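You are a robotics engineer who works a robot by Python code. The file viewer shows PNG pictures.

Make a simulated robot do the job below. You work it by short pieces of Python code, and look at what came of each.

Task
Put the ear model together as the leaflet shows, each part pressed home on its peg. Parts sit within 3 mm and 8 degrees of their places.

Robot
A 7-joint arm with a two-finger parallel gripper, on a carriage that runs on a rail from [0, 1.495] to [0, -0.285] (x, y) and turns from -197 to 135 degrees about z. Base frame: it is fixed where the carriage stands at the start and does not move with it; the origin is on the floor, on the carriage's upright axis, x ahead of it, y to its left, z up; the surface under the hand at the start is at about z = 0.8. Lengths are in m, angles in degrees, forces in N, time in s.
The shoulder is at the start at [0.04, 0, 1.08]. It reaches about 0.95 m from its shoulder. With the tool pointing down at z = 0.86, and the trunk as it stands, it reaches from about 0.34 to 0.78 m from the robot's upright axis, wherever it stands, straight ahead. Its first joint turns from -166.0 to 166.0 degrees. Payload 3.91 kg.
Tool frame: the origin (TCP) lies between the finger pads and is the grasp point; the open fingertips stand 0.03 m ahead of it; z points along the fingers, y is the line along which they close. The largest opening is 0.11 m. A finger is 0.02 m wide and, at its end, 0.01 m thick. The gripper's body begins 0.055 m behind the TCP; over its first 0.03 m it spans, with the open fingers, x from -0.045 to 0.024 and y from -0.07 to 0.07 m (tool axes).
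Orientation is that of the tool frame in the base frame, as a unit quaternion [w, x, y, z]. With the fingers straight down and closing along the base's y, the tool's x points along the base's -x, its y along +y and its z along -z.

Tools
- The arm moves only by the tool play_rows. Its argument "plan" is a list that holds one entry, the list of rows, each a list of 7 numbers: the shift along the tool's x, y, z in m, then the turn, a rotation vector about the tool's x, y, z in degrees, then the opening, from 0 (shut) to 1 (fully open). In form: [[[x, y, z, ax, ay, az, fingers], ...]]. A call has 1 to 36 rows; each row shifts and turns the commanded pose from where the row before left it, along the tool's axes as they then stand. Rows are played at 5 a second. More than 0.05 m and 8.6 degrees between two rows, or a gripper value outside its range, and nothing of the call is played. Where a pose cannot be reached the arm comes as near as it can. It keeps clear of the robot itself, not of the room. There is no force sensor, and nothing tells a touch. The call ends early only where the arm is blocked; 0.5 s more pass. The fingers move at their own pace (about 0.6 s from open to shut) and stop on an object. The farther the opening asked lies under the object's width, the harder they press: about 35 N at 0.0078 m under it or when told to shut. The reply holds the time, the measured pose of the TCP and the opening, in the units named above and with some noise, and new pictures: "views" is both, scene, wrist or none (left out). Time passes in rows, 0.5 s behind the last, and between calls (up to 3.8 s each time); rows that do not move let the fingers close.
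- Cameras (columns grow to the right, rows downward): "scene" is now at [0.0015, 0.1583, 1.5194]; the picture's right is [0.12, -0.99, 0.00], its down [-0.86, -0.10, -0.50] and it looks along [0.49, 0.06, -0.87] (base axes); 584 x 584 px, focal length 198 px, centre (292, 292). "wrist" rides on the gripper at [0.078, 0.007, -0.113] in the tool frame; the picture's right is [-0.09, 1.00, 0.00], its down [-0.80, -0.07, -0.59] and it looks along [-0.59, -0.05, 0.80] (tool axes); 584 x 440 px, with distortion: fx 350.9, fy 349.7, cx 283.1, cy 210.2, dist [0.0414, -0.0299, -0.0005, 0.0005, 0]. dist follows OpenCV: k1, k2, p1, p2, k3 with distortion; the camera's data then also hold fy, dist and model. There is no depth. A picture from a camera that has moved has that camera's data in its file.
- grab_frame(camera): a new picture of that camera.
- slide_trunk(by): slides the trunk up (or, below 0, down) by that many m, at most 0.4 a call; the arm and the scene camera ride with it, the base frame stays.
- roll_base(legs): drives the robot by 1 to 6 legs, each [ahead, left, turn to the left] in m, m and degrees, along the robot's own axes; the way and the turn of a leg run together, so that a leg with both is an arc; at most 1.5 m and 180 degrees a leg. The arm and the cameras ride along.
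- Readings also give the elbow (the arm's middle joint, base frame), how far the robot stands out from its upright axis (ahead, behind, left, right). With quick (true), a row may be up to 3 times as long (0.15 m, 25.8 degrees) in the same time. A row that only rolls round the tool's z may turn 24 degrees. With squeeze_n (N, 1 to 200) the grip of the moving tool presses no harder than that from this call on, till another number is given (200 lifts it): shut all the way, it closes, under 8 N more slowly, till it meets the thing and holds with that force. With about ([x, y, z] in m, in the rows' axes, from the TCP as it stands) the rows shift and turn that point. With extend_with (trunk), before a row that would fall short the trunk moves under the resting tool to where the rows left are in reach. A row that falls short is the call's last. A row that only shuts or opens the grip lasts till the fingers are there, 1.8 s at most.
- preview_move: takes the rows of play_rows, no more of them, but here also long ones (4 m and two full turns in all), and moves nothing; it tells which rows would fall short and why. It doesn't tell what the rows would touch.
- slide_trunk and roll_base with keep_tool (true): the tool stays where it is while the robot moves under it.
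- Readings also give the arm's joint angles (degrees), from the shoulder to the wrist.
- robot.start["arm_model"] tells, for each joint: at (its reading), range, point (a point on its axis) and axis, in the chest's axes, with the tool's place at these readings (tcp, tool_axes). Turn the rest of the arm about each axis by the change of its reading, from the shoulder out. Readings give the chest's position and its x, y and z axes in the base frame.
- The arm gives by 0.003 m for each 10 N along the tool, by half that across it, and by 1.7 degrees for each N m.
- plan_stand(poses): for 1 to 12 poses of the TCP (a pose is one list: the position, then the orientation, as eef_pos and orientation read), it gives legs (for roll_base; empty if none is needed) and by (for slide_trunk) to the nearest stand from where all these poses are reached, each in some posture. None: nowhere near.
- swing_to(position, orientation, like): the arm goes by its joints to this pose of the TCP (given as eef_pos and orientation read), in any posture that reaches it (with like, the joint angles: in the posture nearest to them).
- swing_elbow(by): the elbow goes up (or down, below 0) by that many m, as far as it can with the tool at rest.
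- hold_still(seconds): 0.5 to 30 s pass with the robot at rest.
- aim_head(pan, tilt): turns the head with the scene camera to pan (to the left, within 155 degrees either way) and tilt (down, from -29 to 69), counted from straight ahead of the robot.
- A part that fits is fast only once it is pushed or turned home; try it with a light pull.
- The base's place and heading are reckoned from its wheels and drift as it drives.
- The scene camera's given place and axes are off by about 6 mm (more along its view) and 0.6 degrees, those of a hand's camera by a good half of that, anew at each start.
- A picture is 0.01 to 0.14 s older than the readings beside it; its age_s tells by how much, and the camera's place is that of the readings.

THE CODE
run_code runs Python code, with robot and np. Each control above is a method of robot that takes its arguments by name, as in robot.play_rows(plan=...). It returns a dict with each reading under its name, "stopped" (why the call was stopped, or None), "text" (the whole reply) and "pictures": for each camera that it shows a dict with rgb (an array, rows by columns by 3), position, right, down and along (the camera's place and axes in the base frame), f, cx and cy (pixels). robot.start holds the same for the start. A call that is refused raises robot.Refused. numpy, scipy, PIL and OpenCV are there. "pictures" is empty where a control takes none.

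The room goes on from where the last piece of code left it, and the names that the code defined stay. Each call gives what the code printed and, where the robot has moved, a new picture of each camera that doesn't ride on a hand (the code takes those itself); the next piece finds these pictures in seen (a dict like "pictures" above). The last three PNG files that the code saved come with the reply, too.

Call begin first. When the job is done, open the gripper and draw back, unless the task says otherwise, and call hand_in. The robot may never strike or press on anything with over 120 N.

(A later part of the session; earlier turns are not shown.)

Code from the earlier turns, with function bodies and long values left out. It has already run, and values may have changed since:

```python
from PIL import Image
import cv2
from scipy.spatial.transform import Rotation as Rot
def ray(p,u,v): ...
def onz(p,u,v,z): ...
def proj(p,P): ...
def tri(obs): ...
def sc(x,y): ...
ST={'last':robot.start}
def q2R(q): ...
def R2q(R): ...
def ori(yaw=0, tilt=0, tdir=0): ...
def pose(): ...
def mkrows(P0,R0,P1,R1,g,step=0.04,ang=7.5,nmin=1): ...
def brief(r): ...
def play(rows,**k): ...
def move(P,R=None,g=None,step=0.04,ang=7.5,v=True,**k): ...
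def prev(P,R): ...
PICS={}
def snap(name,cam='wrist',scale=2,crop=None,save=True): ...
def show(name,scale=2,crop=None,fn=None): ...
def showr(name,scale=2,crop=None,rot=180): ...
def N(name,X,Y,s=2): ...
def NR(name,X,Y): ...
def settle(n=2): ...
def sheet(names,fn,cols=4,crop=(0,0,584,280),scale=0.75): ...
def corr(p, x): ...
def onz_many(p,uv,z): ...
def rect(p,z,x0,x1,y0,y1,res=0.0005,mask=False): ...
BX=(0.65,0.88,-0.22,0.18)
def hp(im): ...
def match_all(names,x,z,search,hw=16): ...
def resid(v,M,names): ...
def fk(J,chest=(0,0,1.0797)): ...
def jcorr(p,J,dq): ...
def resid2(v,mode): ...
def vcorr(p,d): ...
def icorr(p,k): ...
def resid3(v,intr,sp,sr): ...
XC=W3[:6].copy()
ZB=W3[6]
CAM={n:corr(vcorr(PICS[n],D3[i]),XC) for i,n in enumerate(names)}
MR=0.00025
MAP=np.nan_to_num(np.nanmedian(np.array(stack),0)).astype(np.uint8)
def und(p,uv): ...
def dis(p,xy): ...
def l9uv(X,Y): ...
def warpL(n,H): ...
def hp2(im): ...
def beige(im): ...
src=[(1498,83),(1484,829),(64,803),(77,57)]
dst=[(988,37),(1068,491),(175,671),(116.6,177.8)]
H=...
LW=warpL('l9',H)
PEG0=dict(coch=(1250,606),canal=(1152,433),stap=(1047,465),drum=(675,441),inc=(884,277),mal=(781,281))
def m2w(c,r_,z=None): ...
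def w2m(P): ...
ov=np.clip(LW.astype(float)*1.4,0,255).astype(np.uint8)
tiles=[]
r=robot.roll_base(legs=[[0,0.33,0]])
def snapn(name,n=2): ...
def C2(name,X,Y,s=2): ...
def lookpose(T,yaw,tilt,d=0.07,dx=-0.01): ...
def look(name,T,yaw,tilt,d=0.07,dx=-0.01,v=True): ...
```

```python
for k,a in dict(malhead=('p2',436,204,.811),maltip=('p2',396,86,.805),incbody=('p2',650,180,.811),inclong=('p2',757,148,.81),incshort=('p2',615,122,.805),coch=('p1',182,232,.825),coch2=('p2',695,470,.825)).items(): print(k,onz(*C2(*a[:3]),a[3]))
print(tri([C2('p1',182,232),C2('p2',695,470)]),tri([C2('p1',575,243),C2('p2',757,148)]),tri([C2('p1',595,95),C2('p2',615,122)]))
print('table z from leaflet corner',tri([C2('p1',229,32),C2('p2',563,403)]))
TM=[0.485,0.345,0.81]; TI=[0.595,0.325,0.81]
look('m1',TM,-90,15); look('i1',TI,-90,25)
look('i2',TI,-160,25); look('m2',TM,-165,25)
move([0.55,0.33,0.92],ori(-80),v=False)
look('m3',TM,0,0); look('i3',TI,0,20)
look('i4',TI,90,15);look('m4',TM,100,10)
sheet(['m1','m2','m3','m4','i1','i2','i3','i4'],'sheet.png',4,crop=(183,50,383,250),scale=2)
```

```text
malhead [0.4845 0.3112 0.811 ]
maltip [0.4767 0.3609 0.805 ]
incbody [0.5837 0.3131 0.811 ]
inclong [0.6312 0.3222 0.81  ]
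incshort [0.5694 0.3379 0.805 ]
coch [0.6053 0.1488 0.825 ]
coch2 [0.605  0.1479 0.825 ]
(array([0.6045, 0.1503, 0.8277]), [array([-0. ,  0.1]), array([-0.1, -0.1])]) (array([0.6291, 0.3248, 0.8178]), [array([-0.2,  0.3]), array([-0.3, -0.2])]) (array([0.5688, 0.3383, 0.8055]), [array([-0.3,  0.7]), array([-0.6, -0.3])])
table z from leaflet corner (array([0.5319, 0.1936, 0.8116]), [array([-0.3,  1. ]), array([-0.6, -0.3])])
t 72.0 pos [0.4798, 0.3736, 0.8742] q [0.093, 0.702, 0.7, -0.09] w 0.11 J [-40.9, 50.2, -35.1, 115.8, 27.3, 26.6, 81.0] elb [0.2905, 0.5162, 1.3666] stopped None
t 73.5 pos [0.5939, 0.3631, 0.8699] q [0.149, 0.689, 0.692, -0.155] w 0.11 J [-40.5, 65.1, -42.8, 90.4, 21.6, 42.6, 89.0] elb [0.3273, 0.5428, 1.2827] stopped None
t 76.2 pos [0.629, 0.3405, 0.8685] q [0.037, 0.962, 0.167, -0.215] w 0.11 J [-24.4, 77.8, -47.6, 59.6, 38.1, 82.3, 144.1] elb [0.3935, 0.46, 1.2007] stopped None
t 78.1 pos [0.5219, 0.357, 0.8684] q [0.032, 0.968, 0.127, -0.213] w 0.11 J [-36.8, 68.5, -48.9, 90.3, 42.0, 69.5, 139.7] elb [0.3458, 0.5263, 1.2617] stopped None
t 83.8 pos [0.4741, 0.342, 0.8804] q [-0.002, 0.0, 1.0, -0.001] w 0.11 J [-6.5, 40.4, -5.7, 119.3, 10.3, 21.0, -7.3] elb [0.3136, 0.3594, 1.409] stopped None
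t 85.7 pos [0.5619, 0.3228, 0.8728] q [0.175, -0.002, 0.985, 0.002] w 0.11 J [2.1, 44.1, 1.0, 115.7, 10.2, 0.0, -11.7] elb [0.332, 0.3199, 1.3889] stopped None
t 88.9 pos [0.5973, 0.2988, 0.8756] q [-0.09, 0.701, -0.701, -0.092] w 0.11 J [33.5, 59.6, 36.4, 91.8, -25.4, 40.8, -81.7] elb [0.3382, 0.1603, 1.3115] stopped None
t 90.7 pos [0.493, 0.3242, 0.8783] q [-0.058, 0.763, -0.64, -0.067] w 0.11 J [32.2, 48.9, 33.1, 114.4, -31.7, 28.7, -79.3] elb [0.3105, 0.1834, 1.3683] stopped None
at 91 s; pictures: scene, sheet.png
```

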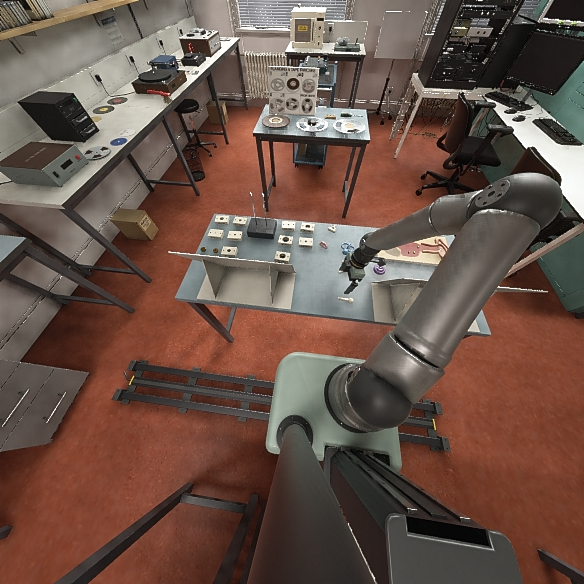

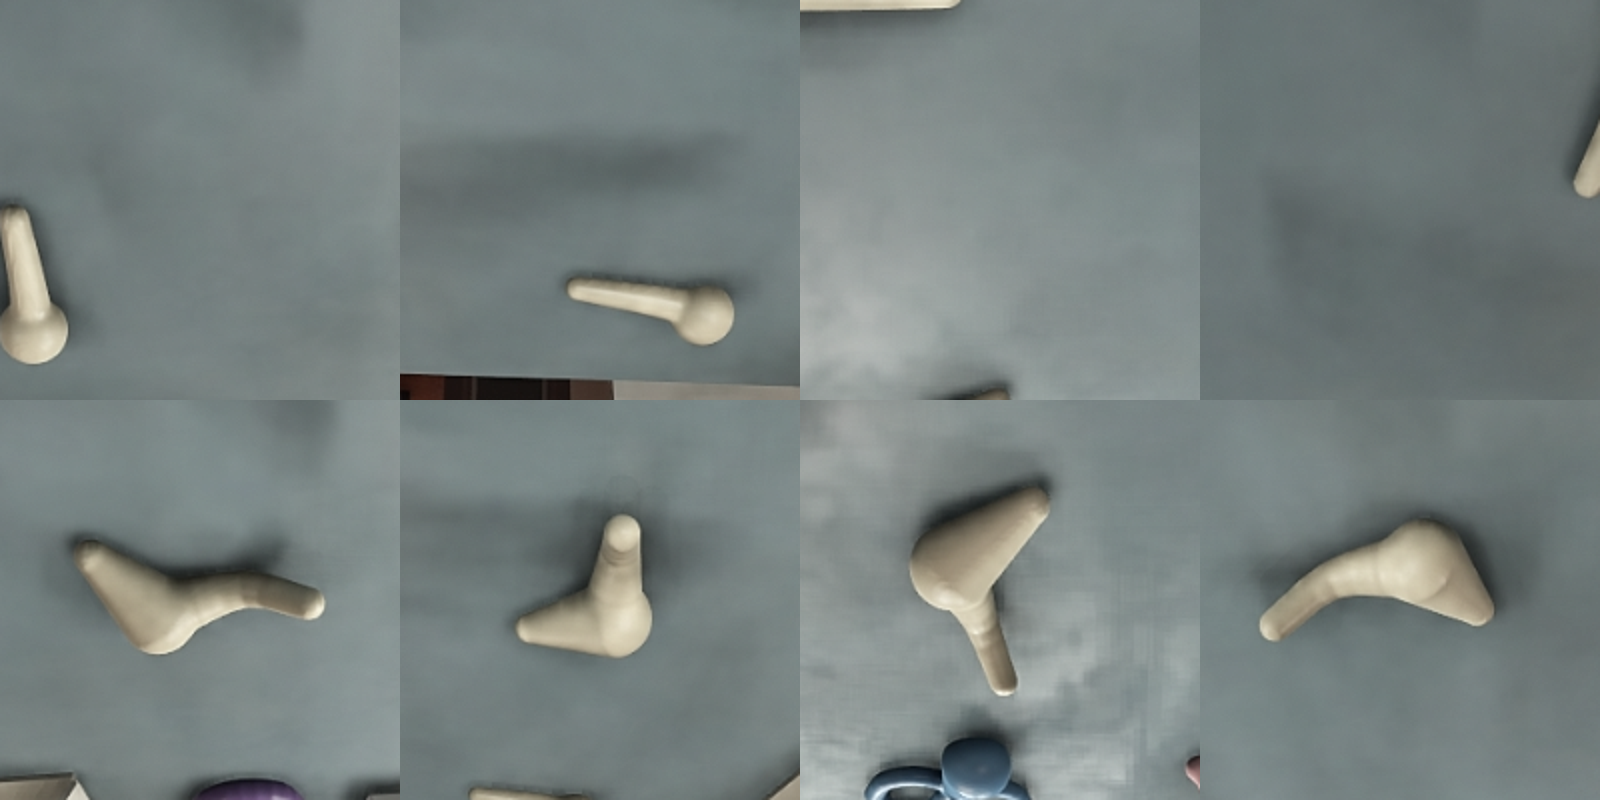

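```python
sheet(['p2','m1','m2','m3','m4','i2'],'sheet.png',2,crop=(0,0,584,300),scale=1.4)
def T2(name,X,Y,x0=183,y0=50,s=2): return (CAM[name],x0+(X+.5)/s-.5,y0+(Y+.5)/s-.5)
print(onz(*T2('m1',34,330),.811),onz(*T2('m1',15,215),.805),onz(*T2('m2',305,316),.811),onz(*T2('m2',177,289),.805))
print(tri([T2('m1',34,330),T2('m2',305,316)]))
print(tri([T2('i1',312,204),T2('i2',222,132),T2('i3',204,284),T2('i4',73,227)]))
Image.fromarray(seen['scene']['rgb']).crop((270,210,470,330)).resize((1200,720),Image.BICUBIC).save('s.png')
print(onz(seen['scene'],346,299,.81),onz(seen['scene'],341,288,.81))
```

```text
[0.4232 0.2933 0.811 ] [0.4302 0.3411 0.805 ] [0.4235 0.2899 0.811 ] [0.4283 0.3393 0.805 ]
(array([0.4218, 0.2897, 0.8092]), [array([-0.2,  1.3]), array([-0.7, -1. ])])
(array([0.6294, 0.3263, 0.8156]), [array([ 0.9, -1.3]), array([1.5, 1. ]), array([0.7, 0.8]), array([ 1.3, -0.6])])
[0.4353 0.301  0.81  ] [0.4897 0.3229 0.81  ]
at 91 s; pictures: sheet.png, s.png
```

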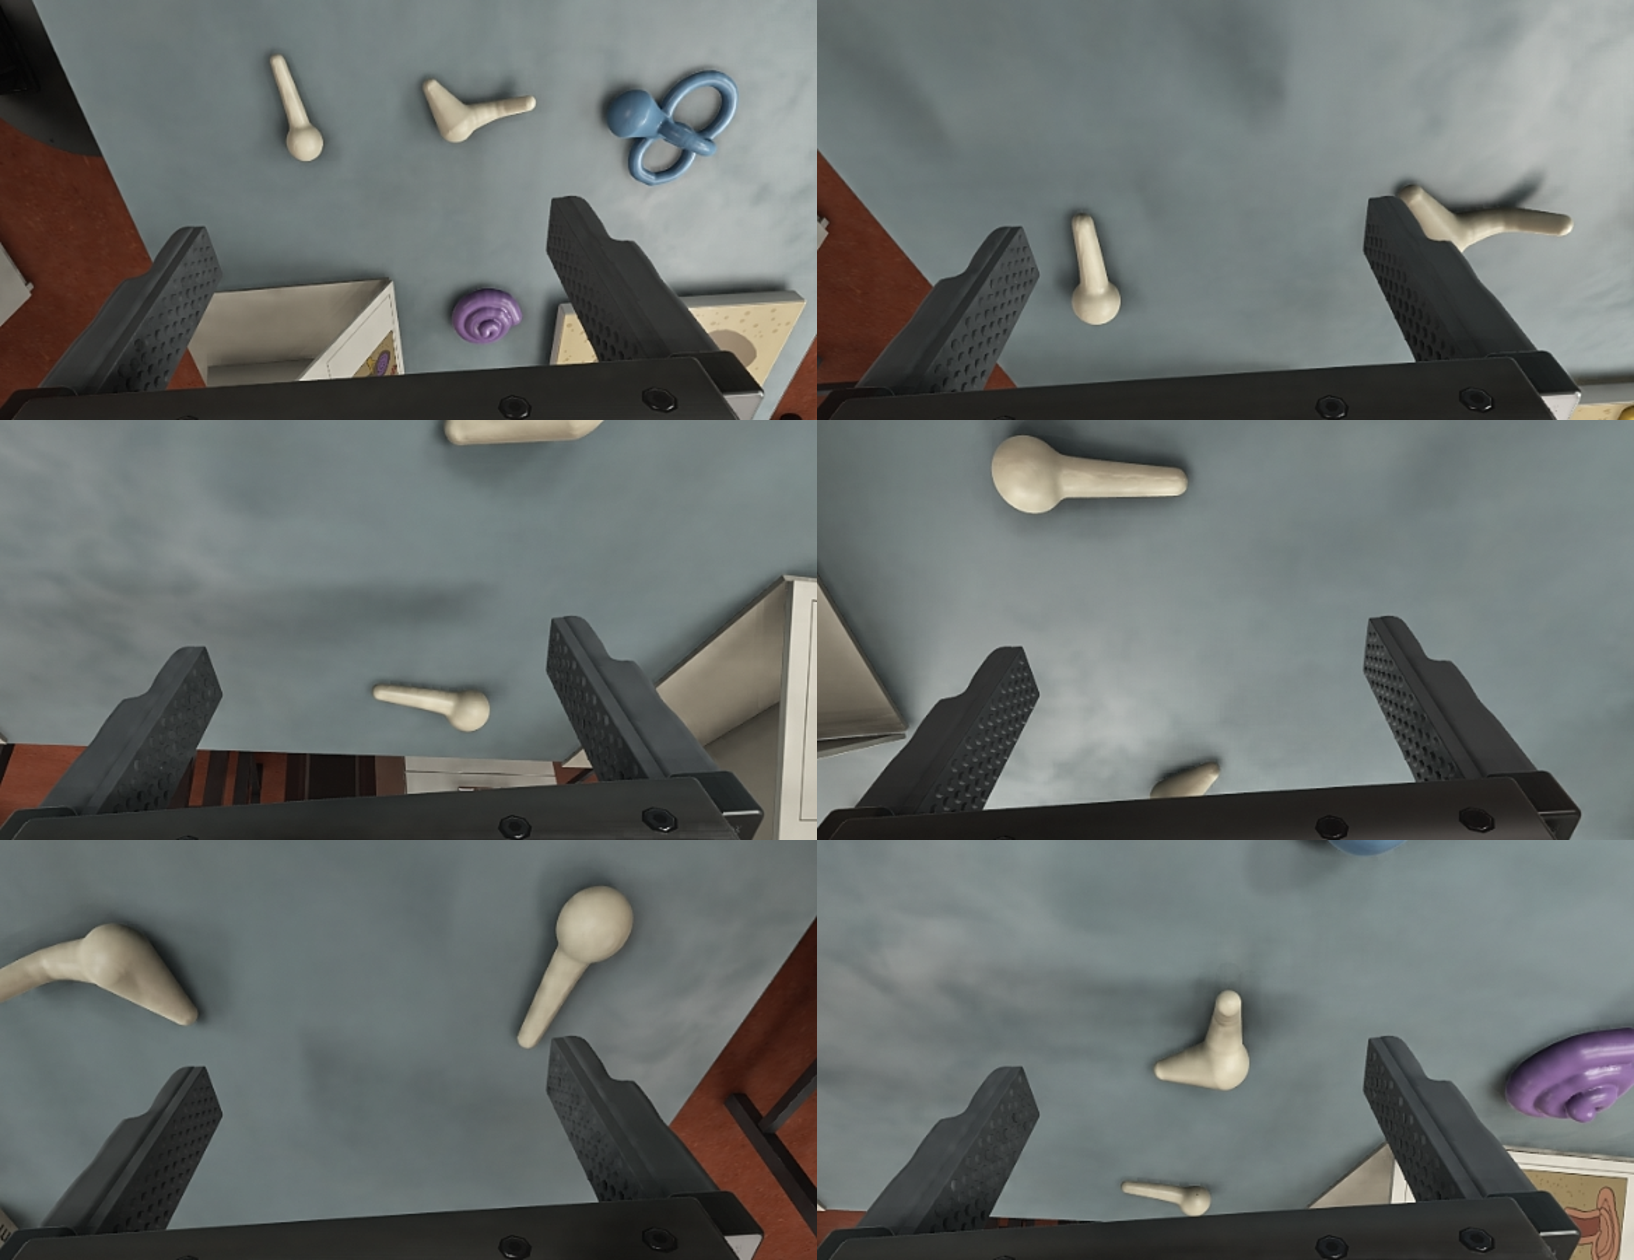

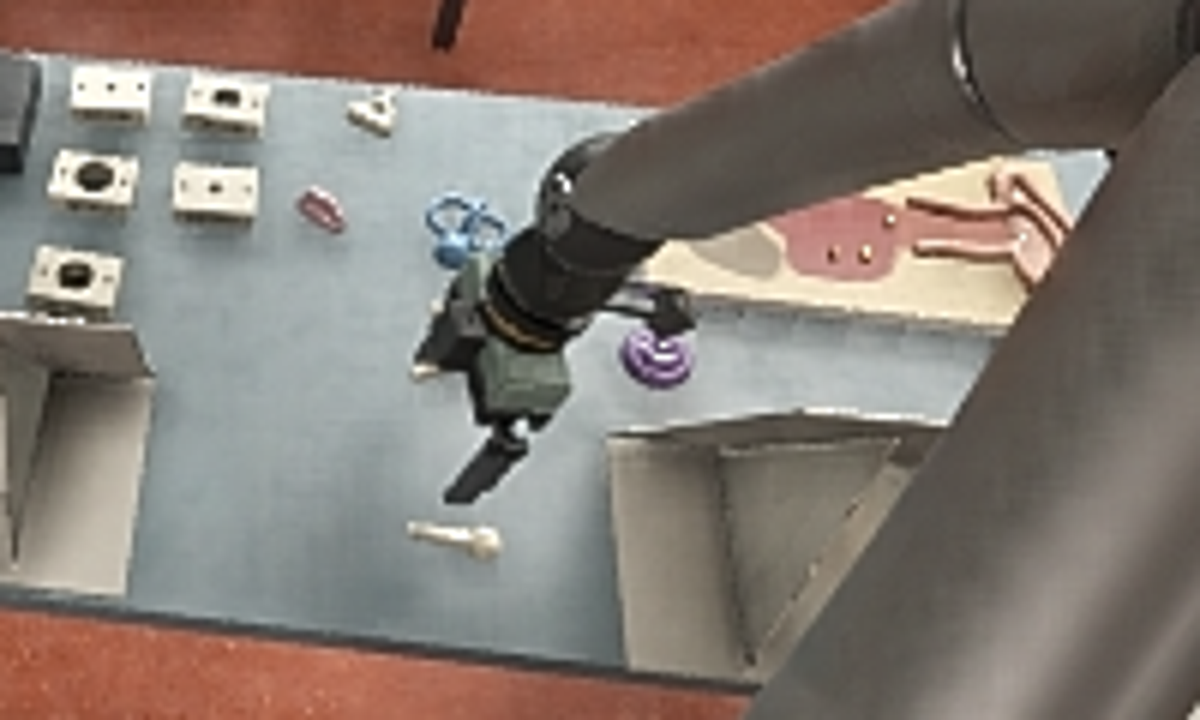

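```python
HP=[(0,s*0.065,0.03,0.008) for s in(-1,1)]+[(x,s*0.07,z,0.005) for x in(-0.045,0.024) for s in(-1,1) for z in(-0.055,-0.12)]+[(0.08,0.01,-0.12,0.035),(0,0,-0.2,0.06),(0,0,-0.15,0.05)]
HP=np.array(HP)
def stand_d(Q):
    Q=np.atleast_2d(Q); out=[]
    for (y0,y1,xb) in[(-0.25,0.2,0.535),(0.53,1.03,0.55)]:
        dpl=(Q[:,0]-xb)*0.875+(Q[:,2]-0.8)*0.485
        d=np.stack([np.maximum(dpl,Q[:,2]-1.075),np.maximum(y0-Q[:,1],Q[:,1]-y1)],1)
        out.append(np.where(d.max(1)<0,d.max(1),np.linalg.norm(np.maximum(d,0),axis=1)))
    return np.min(out,0)
def clear(P,R): return float((stand_d(np.array(P)+R.apply(HP[:,:3]))-HP[:,3]).min())
def armclear(r=None):
    r=r or ST['last']; e=np.array(r['elbow']); P,R=pose(); w=P+R.apply([0,0,-0.205]); s=np.array(r['chest position'])+[0.04,0,0]
    Q=np.vstack([np.linspace(s,e,15)[6:],np.linspace(e,w,15)]); return float(stand_d(Q).min()-0.065)
def move(P,R=None,g=None,step=0.03,ang=7.5,v=True,chk=0.012,**k):
    P0,R0=pose(); P=np.array(P,float)
    if R is None: R=R0
    rv=(R0.inv()*R).as_rotvec()
    c=min(clear(P0+(P-P0)*t,R0*Rot.from_rotvec(rv*t)) for t in np.linspace(0.1,1,10))
    if c<chk: raise RuntimeError('too near the stand %.3f'%c)
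    if g is None: g=ST['g']
    ST['g']=g
    r=play(mkrows(P0,R0,P,R,g,step,ang),**k)
    if v: print('t',r['t'],'err',np.round((np.array(r['eef_pos'])-P)*1000,1),'w',r['gripper_width'],'J',r['joint angles'],'clr hand %.3f arm %.3f'%(c,armclear()),r['stopped'] or '')
    return r
TC=[0.605,0.146,0.812]; TK=[0.715,0.30,0.812]
move([0.56,0.30,0.93],ori(95))
move([0.61,0.16,0.93],ori(90))
look('k1',TC,90,15,d=0.075); look('k2',TC,160,20,d=0.075); look('k3',TC,160,-5,d=0.075)
look('n1',TK,150,0,d=0.085); look('n2',TK,90,15,d=0.085); look('n3',TK,0,20,d=0.085)
move([0.62,0.18,0.93],ori(0))
look('k4',TC,0,0,d=0.075); look('k5',TC,-70,20,d=0.075)
look('n4',TK,-80,20,d=0.085)
sheet(['k1','k2','k3','k4','k5','n1','n2','n3','n4'],'sheet.png',3,crop=(183,50,383,250),scale=2.4)
```

```text
t 92.1 err [-1.5 -0.6 -2.8] w 0.11 J [24.5, 45.3, 28.2, 102.9, -32.1, 39.9, -72.7] clr hand 0.035 arm 0.103 
t 93.7 err [ 1.5 -1.1  1.8] w 0.11 J [34.9, 53.3, 28.2, 84.8, -29.5, 49.7, -86.9] clr hand 0.033 arm 0.099 
t 94.7 err [-0.9  1.7 -0.8] w 0.11 J [45.3, 64.7, 35.0, 76.0, -22.8, 53.4, -101.6] clr hand 0.025 arm 0.051 
t 97.6 err [ 0.5 -0.3 -0.2] w 0.11 J [33.5, 77.8, 40.6, 48.5, -37.6, 84.6, -162.5] clr hand 0.026 arm 0.033 
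t 99.3 err [ 0.1 -0.1  0.3] w 0.11 J [43.4, 59.5, 39.1, 88.7, -50.3, 44.9, -143.7] clr hand 0.065 arm 0.060 
t 101.5 err [1.4 0.9 0.1] w 0.11 J [19.7, 71.6, 39.2, 56.2, -41.9, 64.4, -133.6] clr hand 0.076 arm 0.072 
t 104.0 err [-0.1 -0.3  1.4] w 0.11 J [26.2, 72.4, 38.0, 55.9, -24.3, 61.9, -89.3] clr hand 0.143 arm 0.059 
t 107.4 err [-1.  -0.4 -1.6] w 0.11 J [6.4, 52.3, 4.0, 91.3, -5.7, 16.8, 1.1] clr hand 0.100 arm 0.119 
t 109.1 err [ 0.8 -0.7  1. ] w 0.11 J [18.8, 50.4, 6.2, 84.0, -6.5, 46.0, -10.4] clr hand 0.087 arm 0.109 
t 110.0 err [-0.5 -1.5 -0.7] w 0.11 J [22.7, 53.1, 5.7, 87.1, -7.0, 40.1, -13.5] clr hand 0.048 arm 0.080 
t 112.7 err [ 0.4 -0.1 -0.7] w 0.11 J [-11.6, 54.1, -28.4, 99.1, 12.2, 21.6, 55.1] clr hand 0.015 arm 0.099 
t 114.8 err [ 1.1  2.3 -0.3] w 0.11 J [-24.6, 68.9, -35.1, 65.5, 15.5, 51.3, 80.5] clr hand 0.025 arm 0.087
at 115 s; pictures: scene, sheet.png
```

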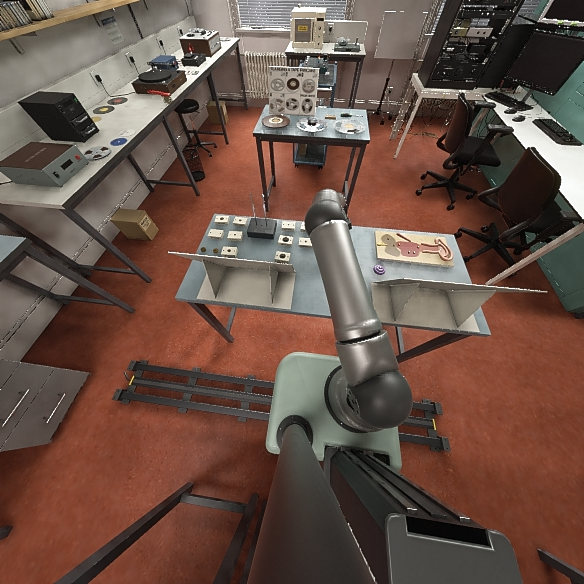

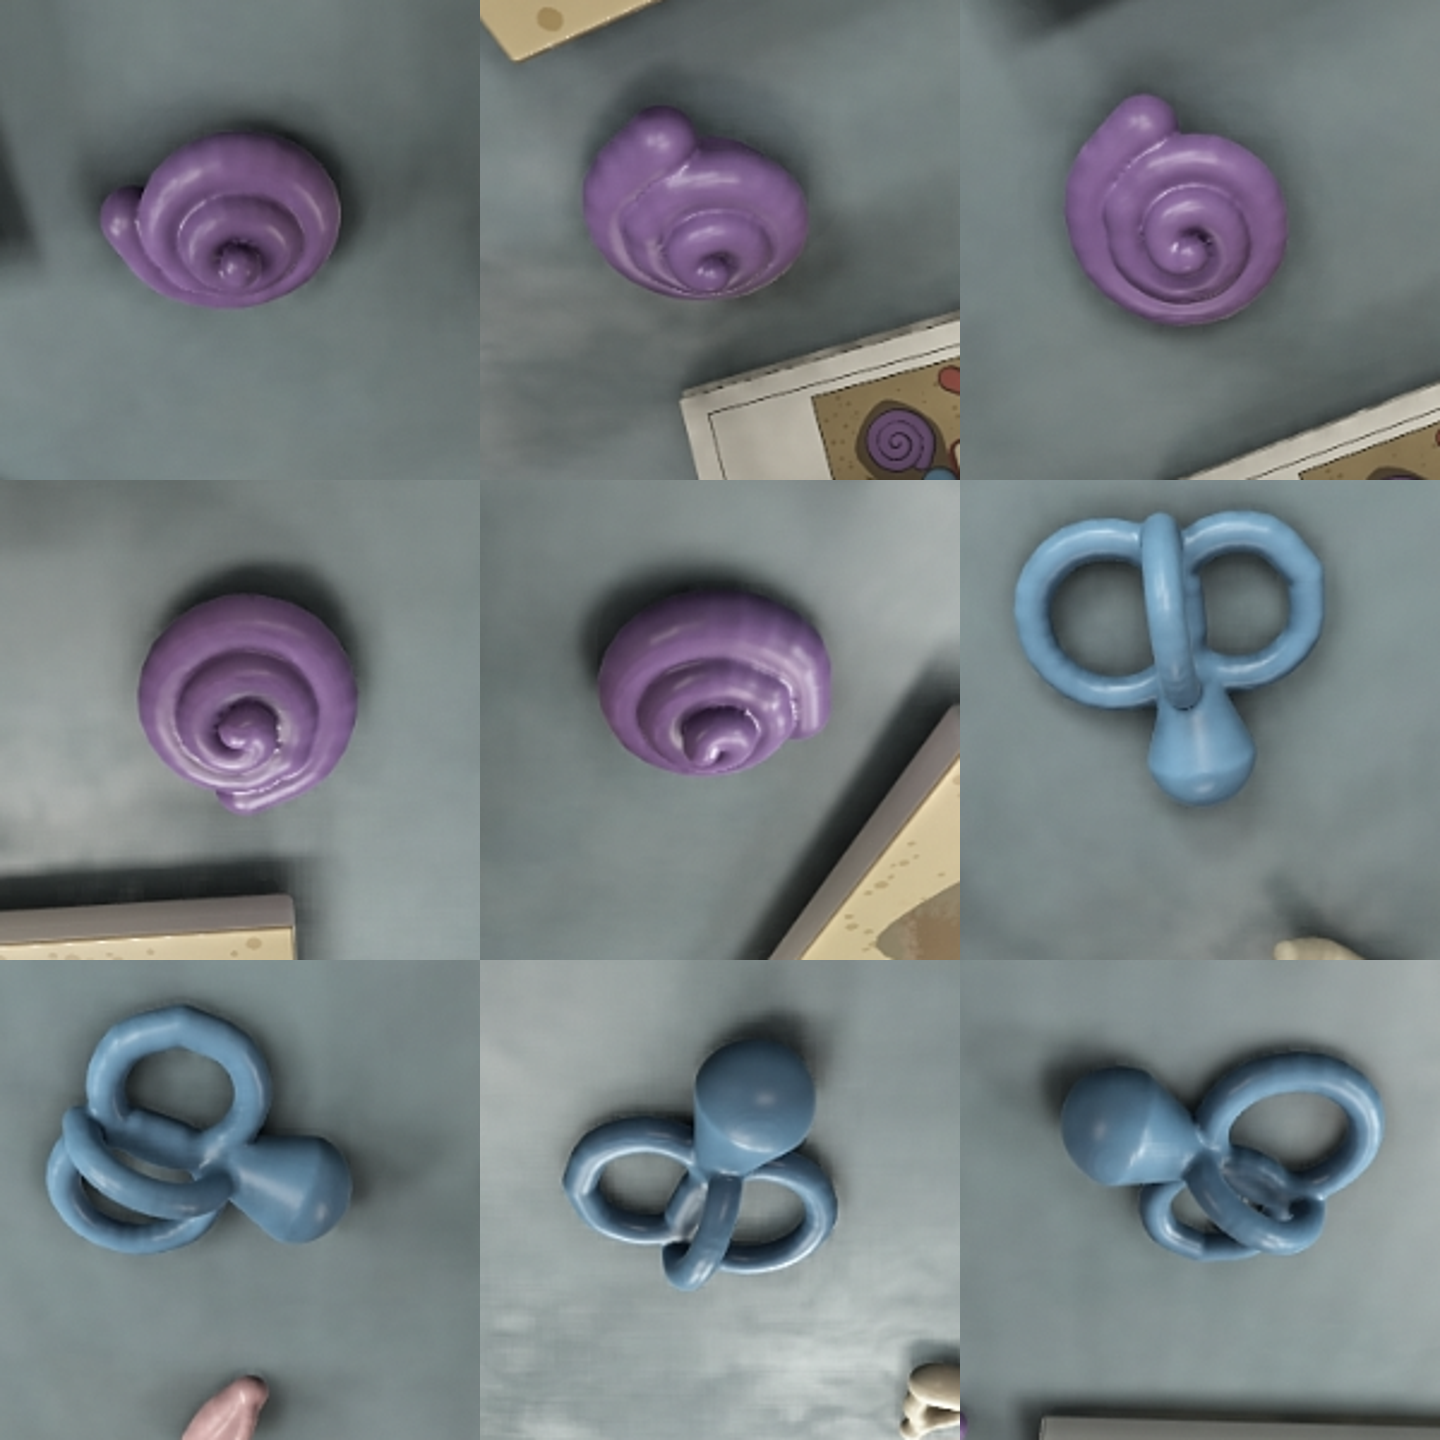

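```python
def look(name,T,yaw,tilt,d=0.07,dx=-0.01,tdir=None,v=True):
    R=ori(yaw,tilt,yaw if tdir is None else tdir); P=np.array(T)-R.apply([dx,0.003,d])
    r=move(P,R,v=v); settle(1); snapn(name); return r
TD=[0.722,0.417,0.82]; TS=[0.852,0.378,0.808]
move([0.71,0.38,0.93],ori(-60))
look('d1',TD,-120,5,d=0.085); look('d2',TD,-35,25,d=0.085)
look('s1',TS,-70,30,d=0.08,tdir=-15); look('s2',TS,0,32,d=0.08); look('s3',TS,70,30,d=0.08,tdir=15); look('s4',TS,140,30,d=0.08,tdir=0)
move([0.73,0.40,0.93],ori(130))
look('d3',TD,140,8,d=0.085); look('d4',TD,60,0,d=0.085); look('d5',TD,10,25,d=0.085)
sheet(['d1','d2','d3','d4','d5','s1','s2','s3','s4'],'sheet.png',3,crop=(213,70,353,210),scale=3.4)
```

```text
t 116.4 err [-1.  -1.4  0.4] w 0.11 J [-13.3, 61.7, -18.8, 63.0, 20.1, 58.2, 53.6] clr hand 0.167 arm 0.144 
t 118.8 err [2.2 0.7 0.4] w 0.11 J [-21.2, 73.6, -31.6, 46.5, 28.3, 69.1, 118.7] clr hand 0.148 arm 0.084 
t 121.9 err [-2.4 -1.3 -0.7] w 0.11 J [-31.7, 58.2, -25.0, 85.4, 1.6, 24.1, 54.5] clr hand 0.080 arm 0.066 
t 123.8 err [ 0.4  0.6 -2. ] w 0.11 J [-19.1, 72.1, -24.1, 57.9, 17.2, 25.9, 73.2] clr hand 0.090 arm 0.083 
t 126.5 err [-0.4  0.6  1.8] w 0.11 J [-3.6, 66.7, 0.4, 65.7, -9.0, 15.9, 11.6] clr hand 0.172 arm 0.119 
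t 129.1 err [ 0.9 -0.3 -0.2] w 0.11 J [13.2, 72.3, 27.9, 58.8, -33.8, 25.9, -53.3] clr hand 0.196 arm 0.081 
t 132.1 err [0.9 0.7 1.1] w 0.11 J [10.3, 72.5, 30.3, 58.0, -55.1, 30.1, -104.1] clr hand 0.227 arm 0.088 
t 133.8 err [-0.3 -2.   0.8] w 0.11 J [10.1, 69.5, 37.7, 53.9, -38.4, 66.9, -107.5] clr hand 0.219 arm 0.096 
t 134.7 err [-0.9  0.8  0.5] w 0.11 J [7.1, 79.8, 41.3, 36.2, -35.9, 77.7, -124.7] clr hand 0.222 arm 0.084 
t 137.6 err [-0.3 -0.4 -1.8] w 0.11 J [5.7, 68.0, 26.4, 57.3, -28.3, 60.3, -39.9] clr hand 0.155 arm 0.106 
t 139.8 err [ 0.6 -0.   0.1] w 0.11 J [-1.3, 51.8, 6.8, 94.0, -18.0, 9.6, 11.7] clr hand 0.125 arm 0.144
at 140 s; pictures: scene, sheet.png
```

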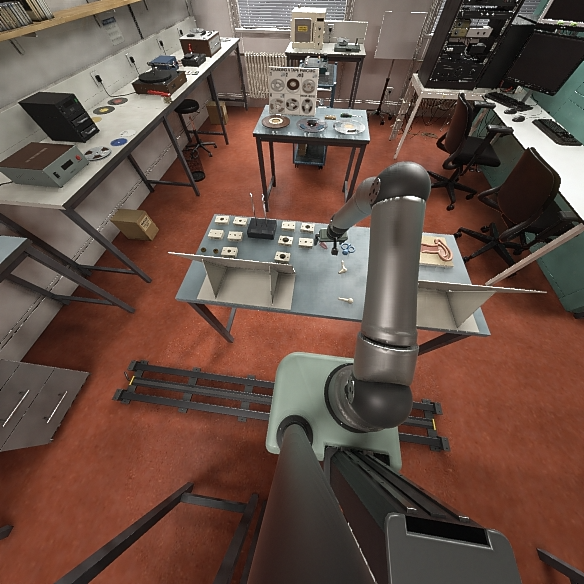

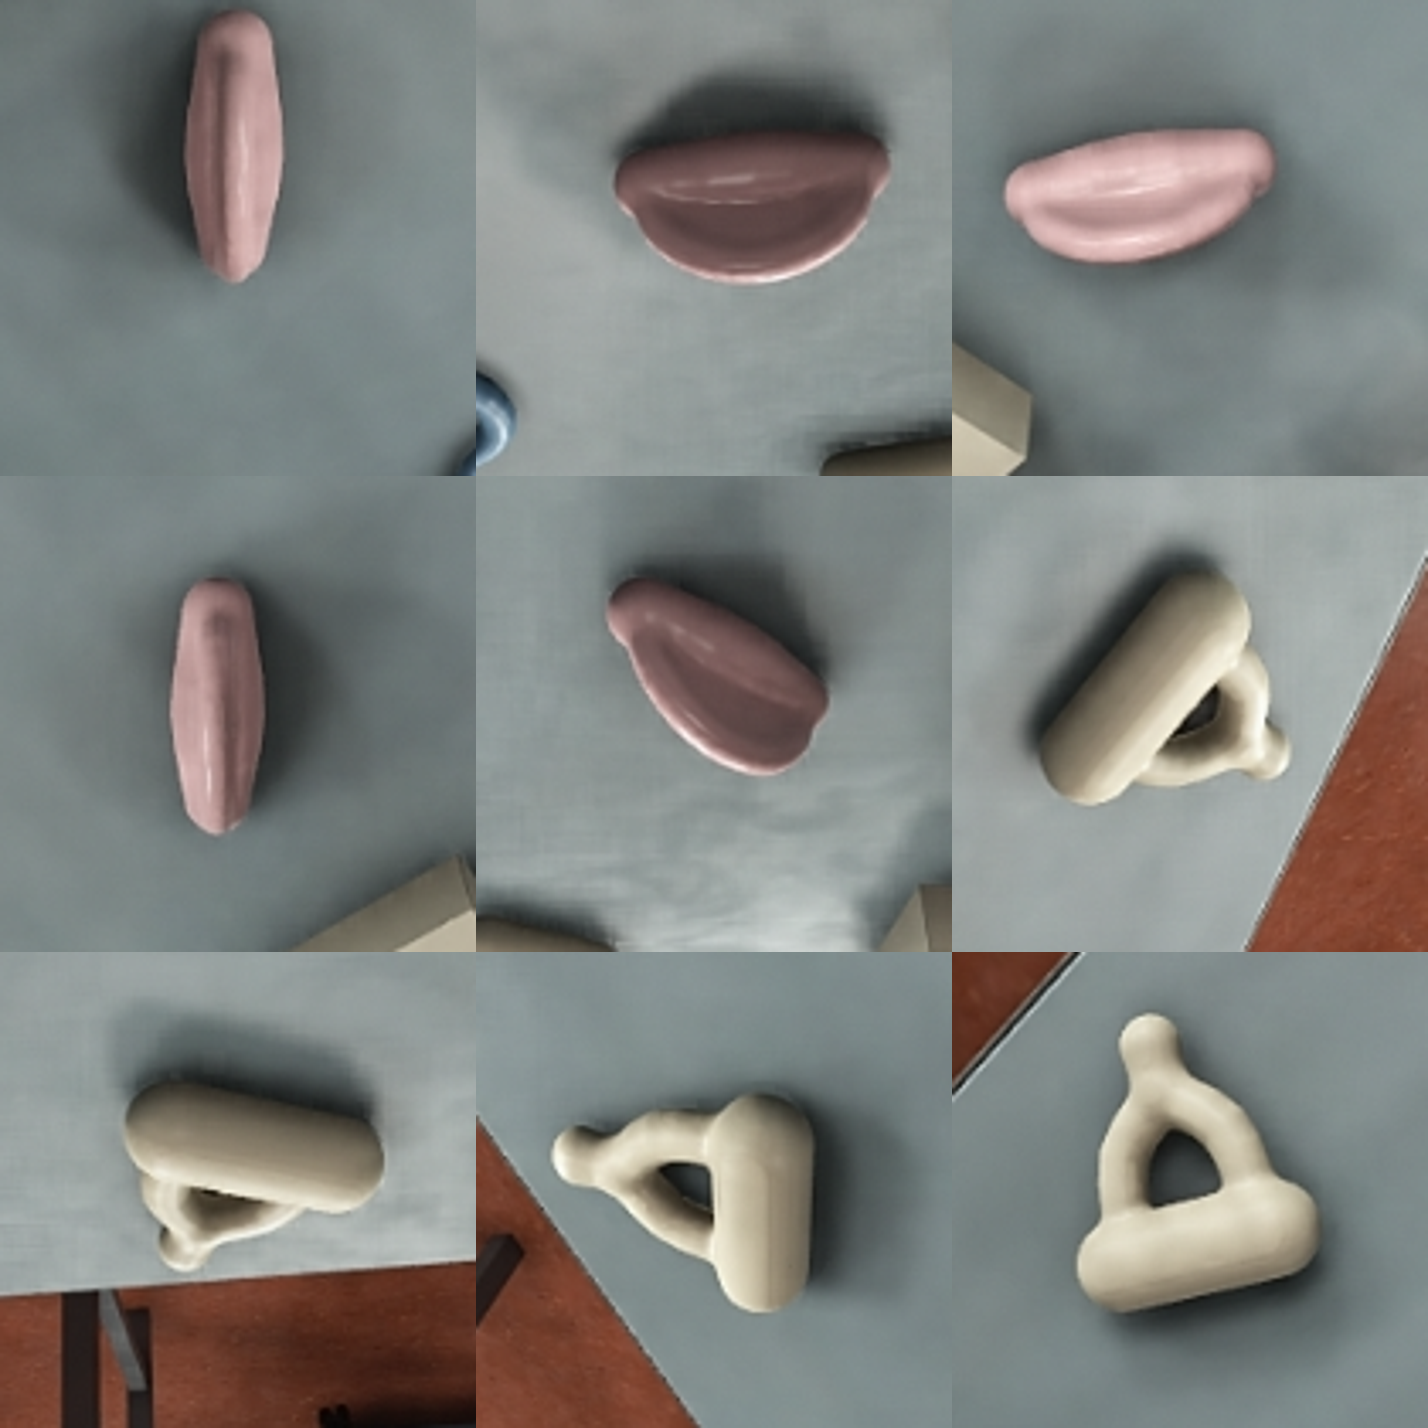

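```python
move([0.68,0.38,0.95],ori(0))
rows=[]
cn=['c%d'%i for i in range(14)]
for k in PEG0:
    P=m2w(*PEG0[k]); row=[]
    for h in [0,0.003,0.004,0.005,0.006,0.007,0.008]:
        st=[]
        for n in cn:
            im,m=rect(CAM[n],ZB+h,P[0]-0.008,P[0]+0.008,P[1]-0.008,P[1]+0.008,0.00008,True)
            if m.min()>0: st.append(im[:200,:200].astype(float))
        st=np.array(st); t=np.mean(st,0)*1.5; t=np.clip(t,0,255).astype(np.uint8).copy(); cv2.drawMarker(t,(100,100),(0,255,0),0,14,1); row.append(t)
    rows.append(np.hstack(row))
Image.fromarray(np.vstack(rows)).save('pegs.png')
```

```text
t 141.4 err [-1.   0.   1.6] w 0.11 J [2.7, 54.5, 12.4, 72.2, -12.3, 54.6, 11.9] clr hand 0.130 arm 0.132
at 141 s; pictures: scene, pegs.png
```

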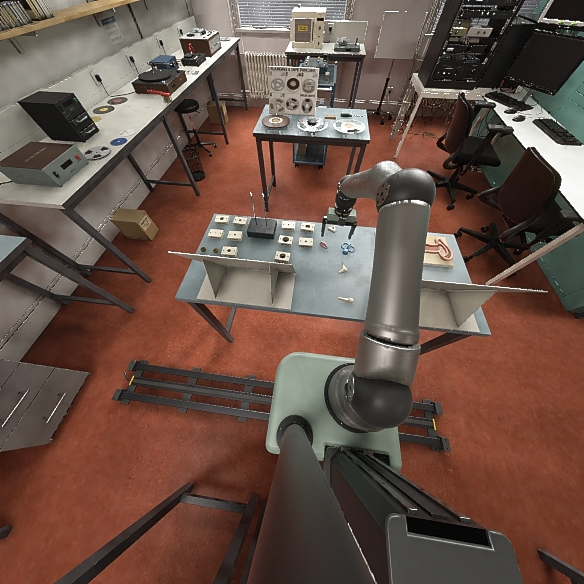

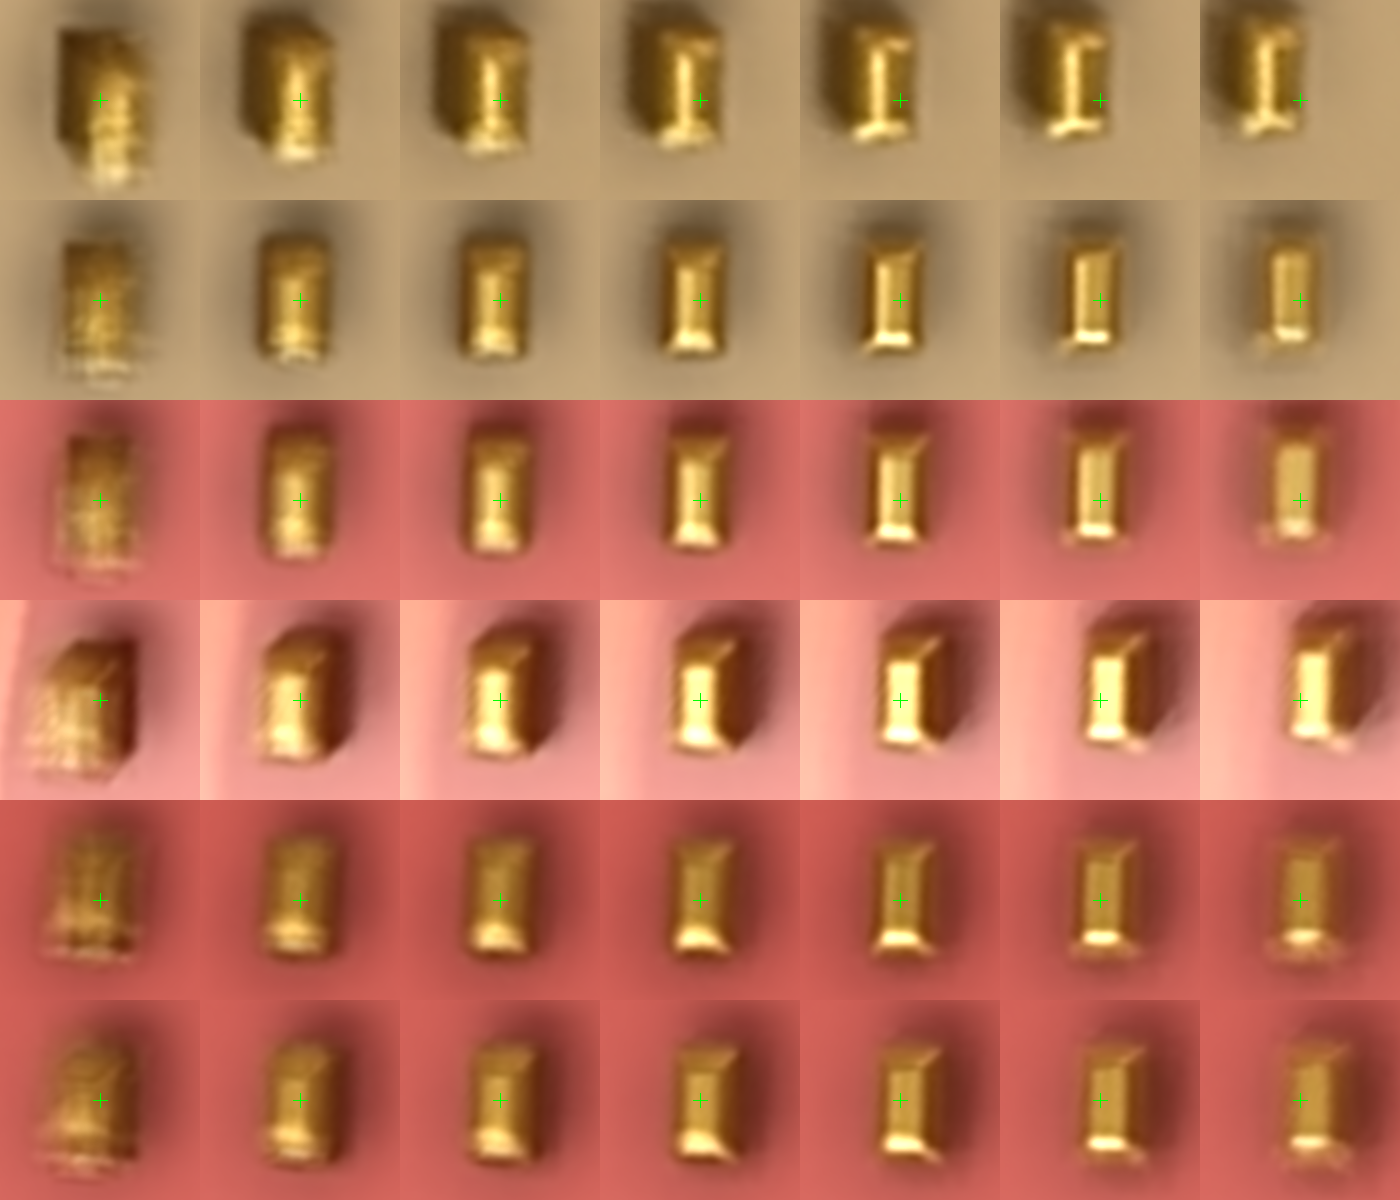

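```python
from scipy.ndimage import map_coordinates
OFF=dict(coch=(-1.1,-0.8),canal=(-0.55,-0.6),stap=(-1.0,-0.4),drum=(-0.4,0.3),inc=(-0.5,0.15),mal=(-0.2,0.25))
PEG={k:m2w(*PEG0[k])+np.r_[OFF[k],0]/1000 for k in PEG0}
def chroma(im,k):
    f=im.astype(np.float32); R,G,B=f[...,0],f[...,1],f[...,2]; S=R+G+B+30
    if k=='coch': return (np.minimum(R,B)-G)/S/0.035
    if k=='canal': return (B-R)/S/0.11
    if k=='drum': return np.minimum((R-G)/S/0.03,(B-0.85*G)/S/0.012)
    return np.minimum((R-B)/S/0.022,(G-0.8*R)/S/0.015)
def contour(p,k,seed=None,thr=1.0,mask=None):
    im=p['rgb']; m=(cv2.GaussianBlur(chroma(im,k),(0,0),0.6)>thr).astype(np.uint8)
    if mask is not None: m&=(mask>0)
    m=cv2.morphologyEx(m,cv2.MORPH_OPEN,np.ones((3,3)))
    n,lab,st,cen=cv2.connectedComponentsWithStats(m)
    yy,xx=np.nonzero((lab>0)&(st[lab,4]>150)); i=np.argmin((xx-seed[0])**2+(yy-seed[1])**2); m=(lab==lab[yy[i],xx[i]]).astype(np.uint8)
    cs,hi=cv2.findContours(m,cv2.RETR_CCOMP,cv2.CHAIN_APPROX_NONE); out=[]
    for c,h in zip(cs,hi[0]):
        if h[3]>=0 and (k not in('canal','stap') or cv2.contourArea(c)<120): continue
        out.append(c[:,0])
    c=np.vstack(out).astype(float)[::2]
    sm=cv2.GaussianBlur(m.astype(np.float32),(0,0),1.8); gy,gx=np.gradient(sm)
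    nn=-np.c_[map_coordinates(gx,c.T[::-1],order=1),map_coordinates(gy,c.T[::-1],order=1)]; nn/=np.linalg.norm(nn,axis=1)[:,None]+1e-9
    c=c+0.5*nn; ts=np.arange(-3,3.01,0.25); f=im.astype(np.float32)
    Q=c[:,None]+ts[None,:,None]*nn[:,None]
    pr=np.stack([map_coordinates(f[...,j],[Q[...,1],Q[...,0]],order=1,mode='nearest') for j in range(3)],-1)
    g=np.linalg.norm(pr[:,4:]-pr[:,:-4],axis=2); tt=ts[2:-2]; g=g*np.exp(-(tt/3.0)**2)
    w=np.maximum(g-0.6*g.max(1,keepdims=True),0); t=(w*tt).sum(1)/(w.sum(1)+1e-9)
    c=c+t[:,None]*nn
    ok=(c[:,0]>3)&(c[:,1]>3)&(c[:,0]<580)&(g.max(1)>8)
    return c[ok],nn[ok]
def rays(p,uv):
    xy=und(p,uv); d=xy[:,:1]*p['right']+xy[:,1:]*p['down']+p['along']; return d/np.linalg.norm(d,axis=1)[:,None]
def dcontour(k):
    f=cv2.GaussianBlur(LW,(0,0),1).astype(np.float32); R,G,B=f[...,0],f[...,1],f[...,2]
    if k=='coch': m=(B>G+12)&(R>G+10)&(B>60)
    elif k=='canal': m=(B>R+15)&(B>62)
    elif k=='drum': m=(B>78)&(R>G+12)&(B>0.9*G)
    else: m=(G>100)&(G>0.85*R)&(B>78)
    m=m.astype(np.uint8)
    if k in('coch','canal','drum'): m=cv2.morphologyEx(m,cv2.MORPH_CLOSE,cv2.getStructuringElement(cv2.MORPH_ELLIPSE,(11,11)))
    if k in('inc','stap'): m=cv2.morphologyEx(m,cv2.MORPH_OPEN,cv2.getStructuringElement(cv2.MORPH_ELLIPSE,(13,13)))
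    n,lab=cv2.connectedComponents(m); s=w2m(PEG[k]).astype(int)
    if k=='coch': s=s+[-100,0]
    m=(lab==lab[s[1],s[0]]).astype(np.uint8)
    cs,hi=cv2.findContours(m,cv2.RETR_CCOMP,cv2.CHAIN_APPROX_NONE)
    c=np.vstack([c[:,0] for c,h in zip(cs,hi[0]) if h[3]<0 or (k in('canal','stap') and cv2.contourArea(c)>1500)]).astype(float)[::5]
    sm=cv2.GaussianBlur(m.astype(np.float32),(0,0),4); gy,gx=np.gradient(sm)
    nn=-np.c_[map_coordinates(gx,c.T[::-1],order=1),map_coordinates(gy,c.T[::-1],order=1)]; nn/=np.linalg.norm(nn,axis=1)[:,None]+1e-9
    ts=np.arange(-2,10,0.5); Q=c[:,None]+ts[None,:,None]*nn[:,None]
    pr=map_coordinates(f.sum(2),[Q[...,1],Q[...,0]],order=1); i=pr.argmin(1); ok=(i>0)&(i<len(ts)-1)
    c=(c+ts[i][:,None]*nn)[ok]
    return c
VIEWS=dict(coch=['k1','k2','k3','k4','k5'],canal=['n1','n2','n3','n4','p0'],drum=['d1','d2','d3','d4','d5'],stap=['s1','s2','s3','s4'],inc=['i1','i2','i3','i4','p1'],mal=['m1','m2','m3','m4','i2'])
SEED=dict(coch=(0.605,0.148,0.81),canal=(0.697,0.31,0.812),drum=(0.722,0.417,0.815),stap=(0.8434,0.3818,0.81),inc=(0.584,0.313,0.81),mal=(0.423,0.291,0.81))
CON={};DC={};rows=[]
for k in VIEWS:
    row=[]
    for n in VIEWS[k]:
        s=proj(CAM[n],SEED[k])[0]; c,nn=contour(CAM[n],k,s); CON[k,n]=c
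        m=(c.min(0)+c.max(0))/2; t=cv2.resize(cv2.getRectSubPix(CAM[n]['rgb'],(150,150),tuple(map(float,m))),(270,270),interpolation=cv2.INTER_CUBIC)
        for q in c: cv2.circle(t,tuple(((q-m+75)*1.8-.5).round().astype(int)),0,(0,255,0))
        row.append(t)
    while len(row)<5: row.append(row[0]*0)
    c=DC[k]=dcontour(k); m=(c.min(0)+c.max(0))/2; t=cv2.resize(cv2.getRectSubPix(LW,(360,360),tuple(map(float,m))),(270,270))
    for q in c: cv2.circle(t,tuple(((q-m+180)*.75-.5).round().astype(int)),0,(0,255,0))
    rows.append(np.hstack(row+[t]))
Image.fromarray(np.vstack(rows)).save('con.png')
```

```text
at 141 s; pictures: con.png
```

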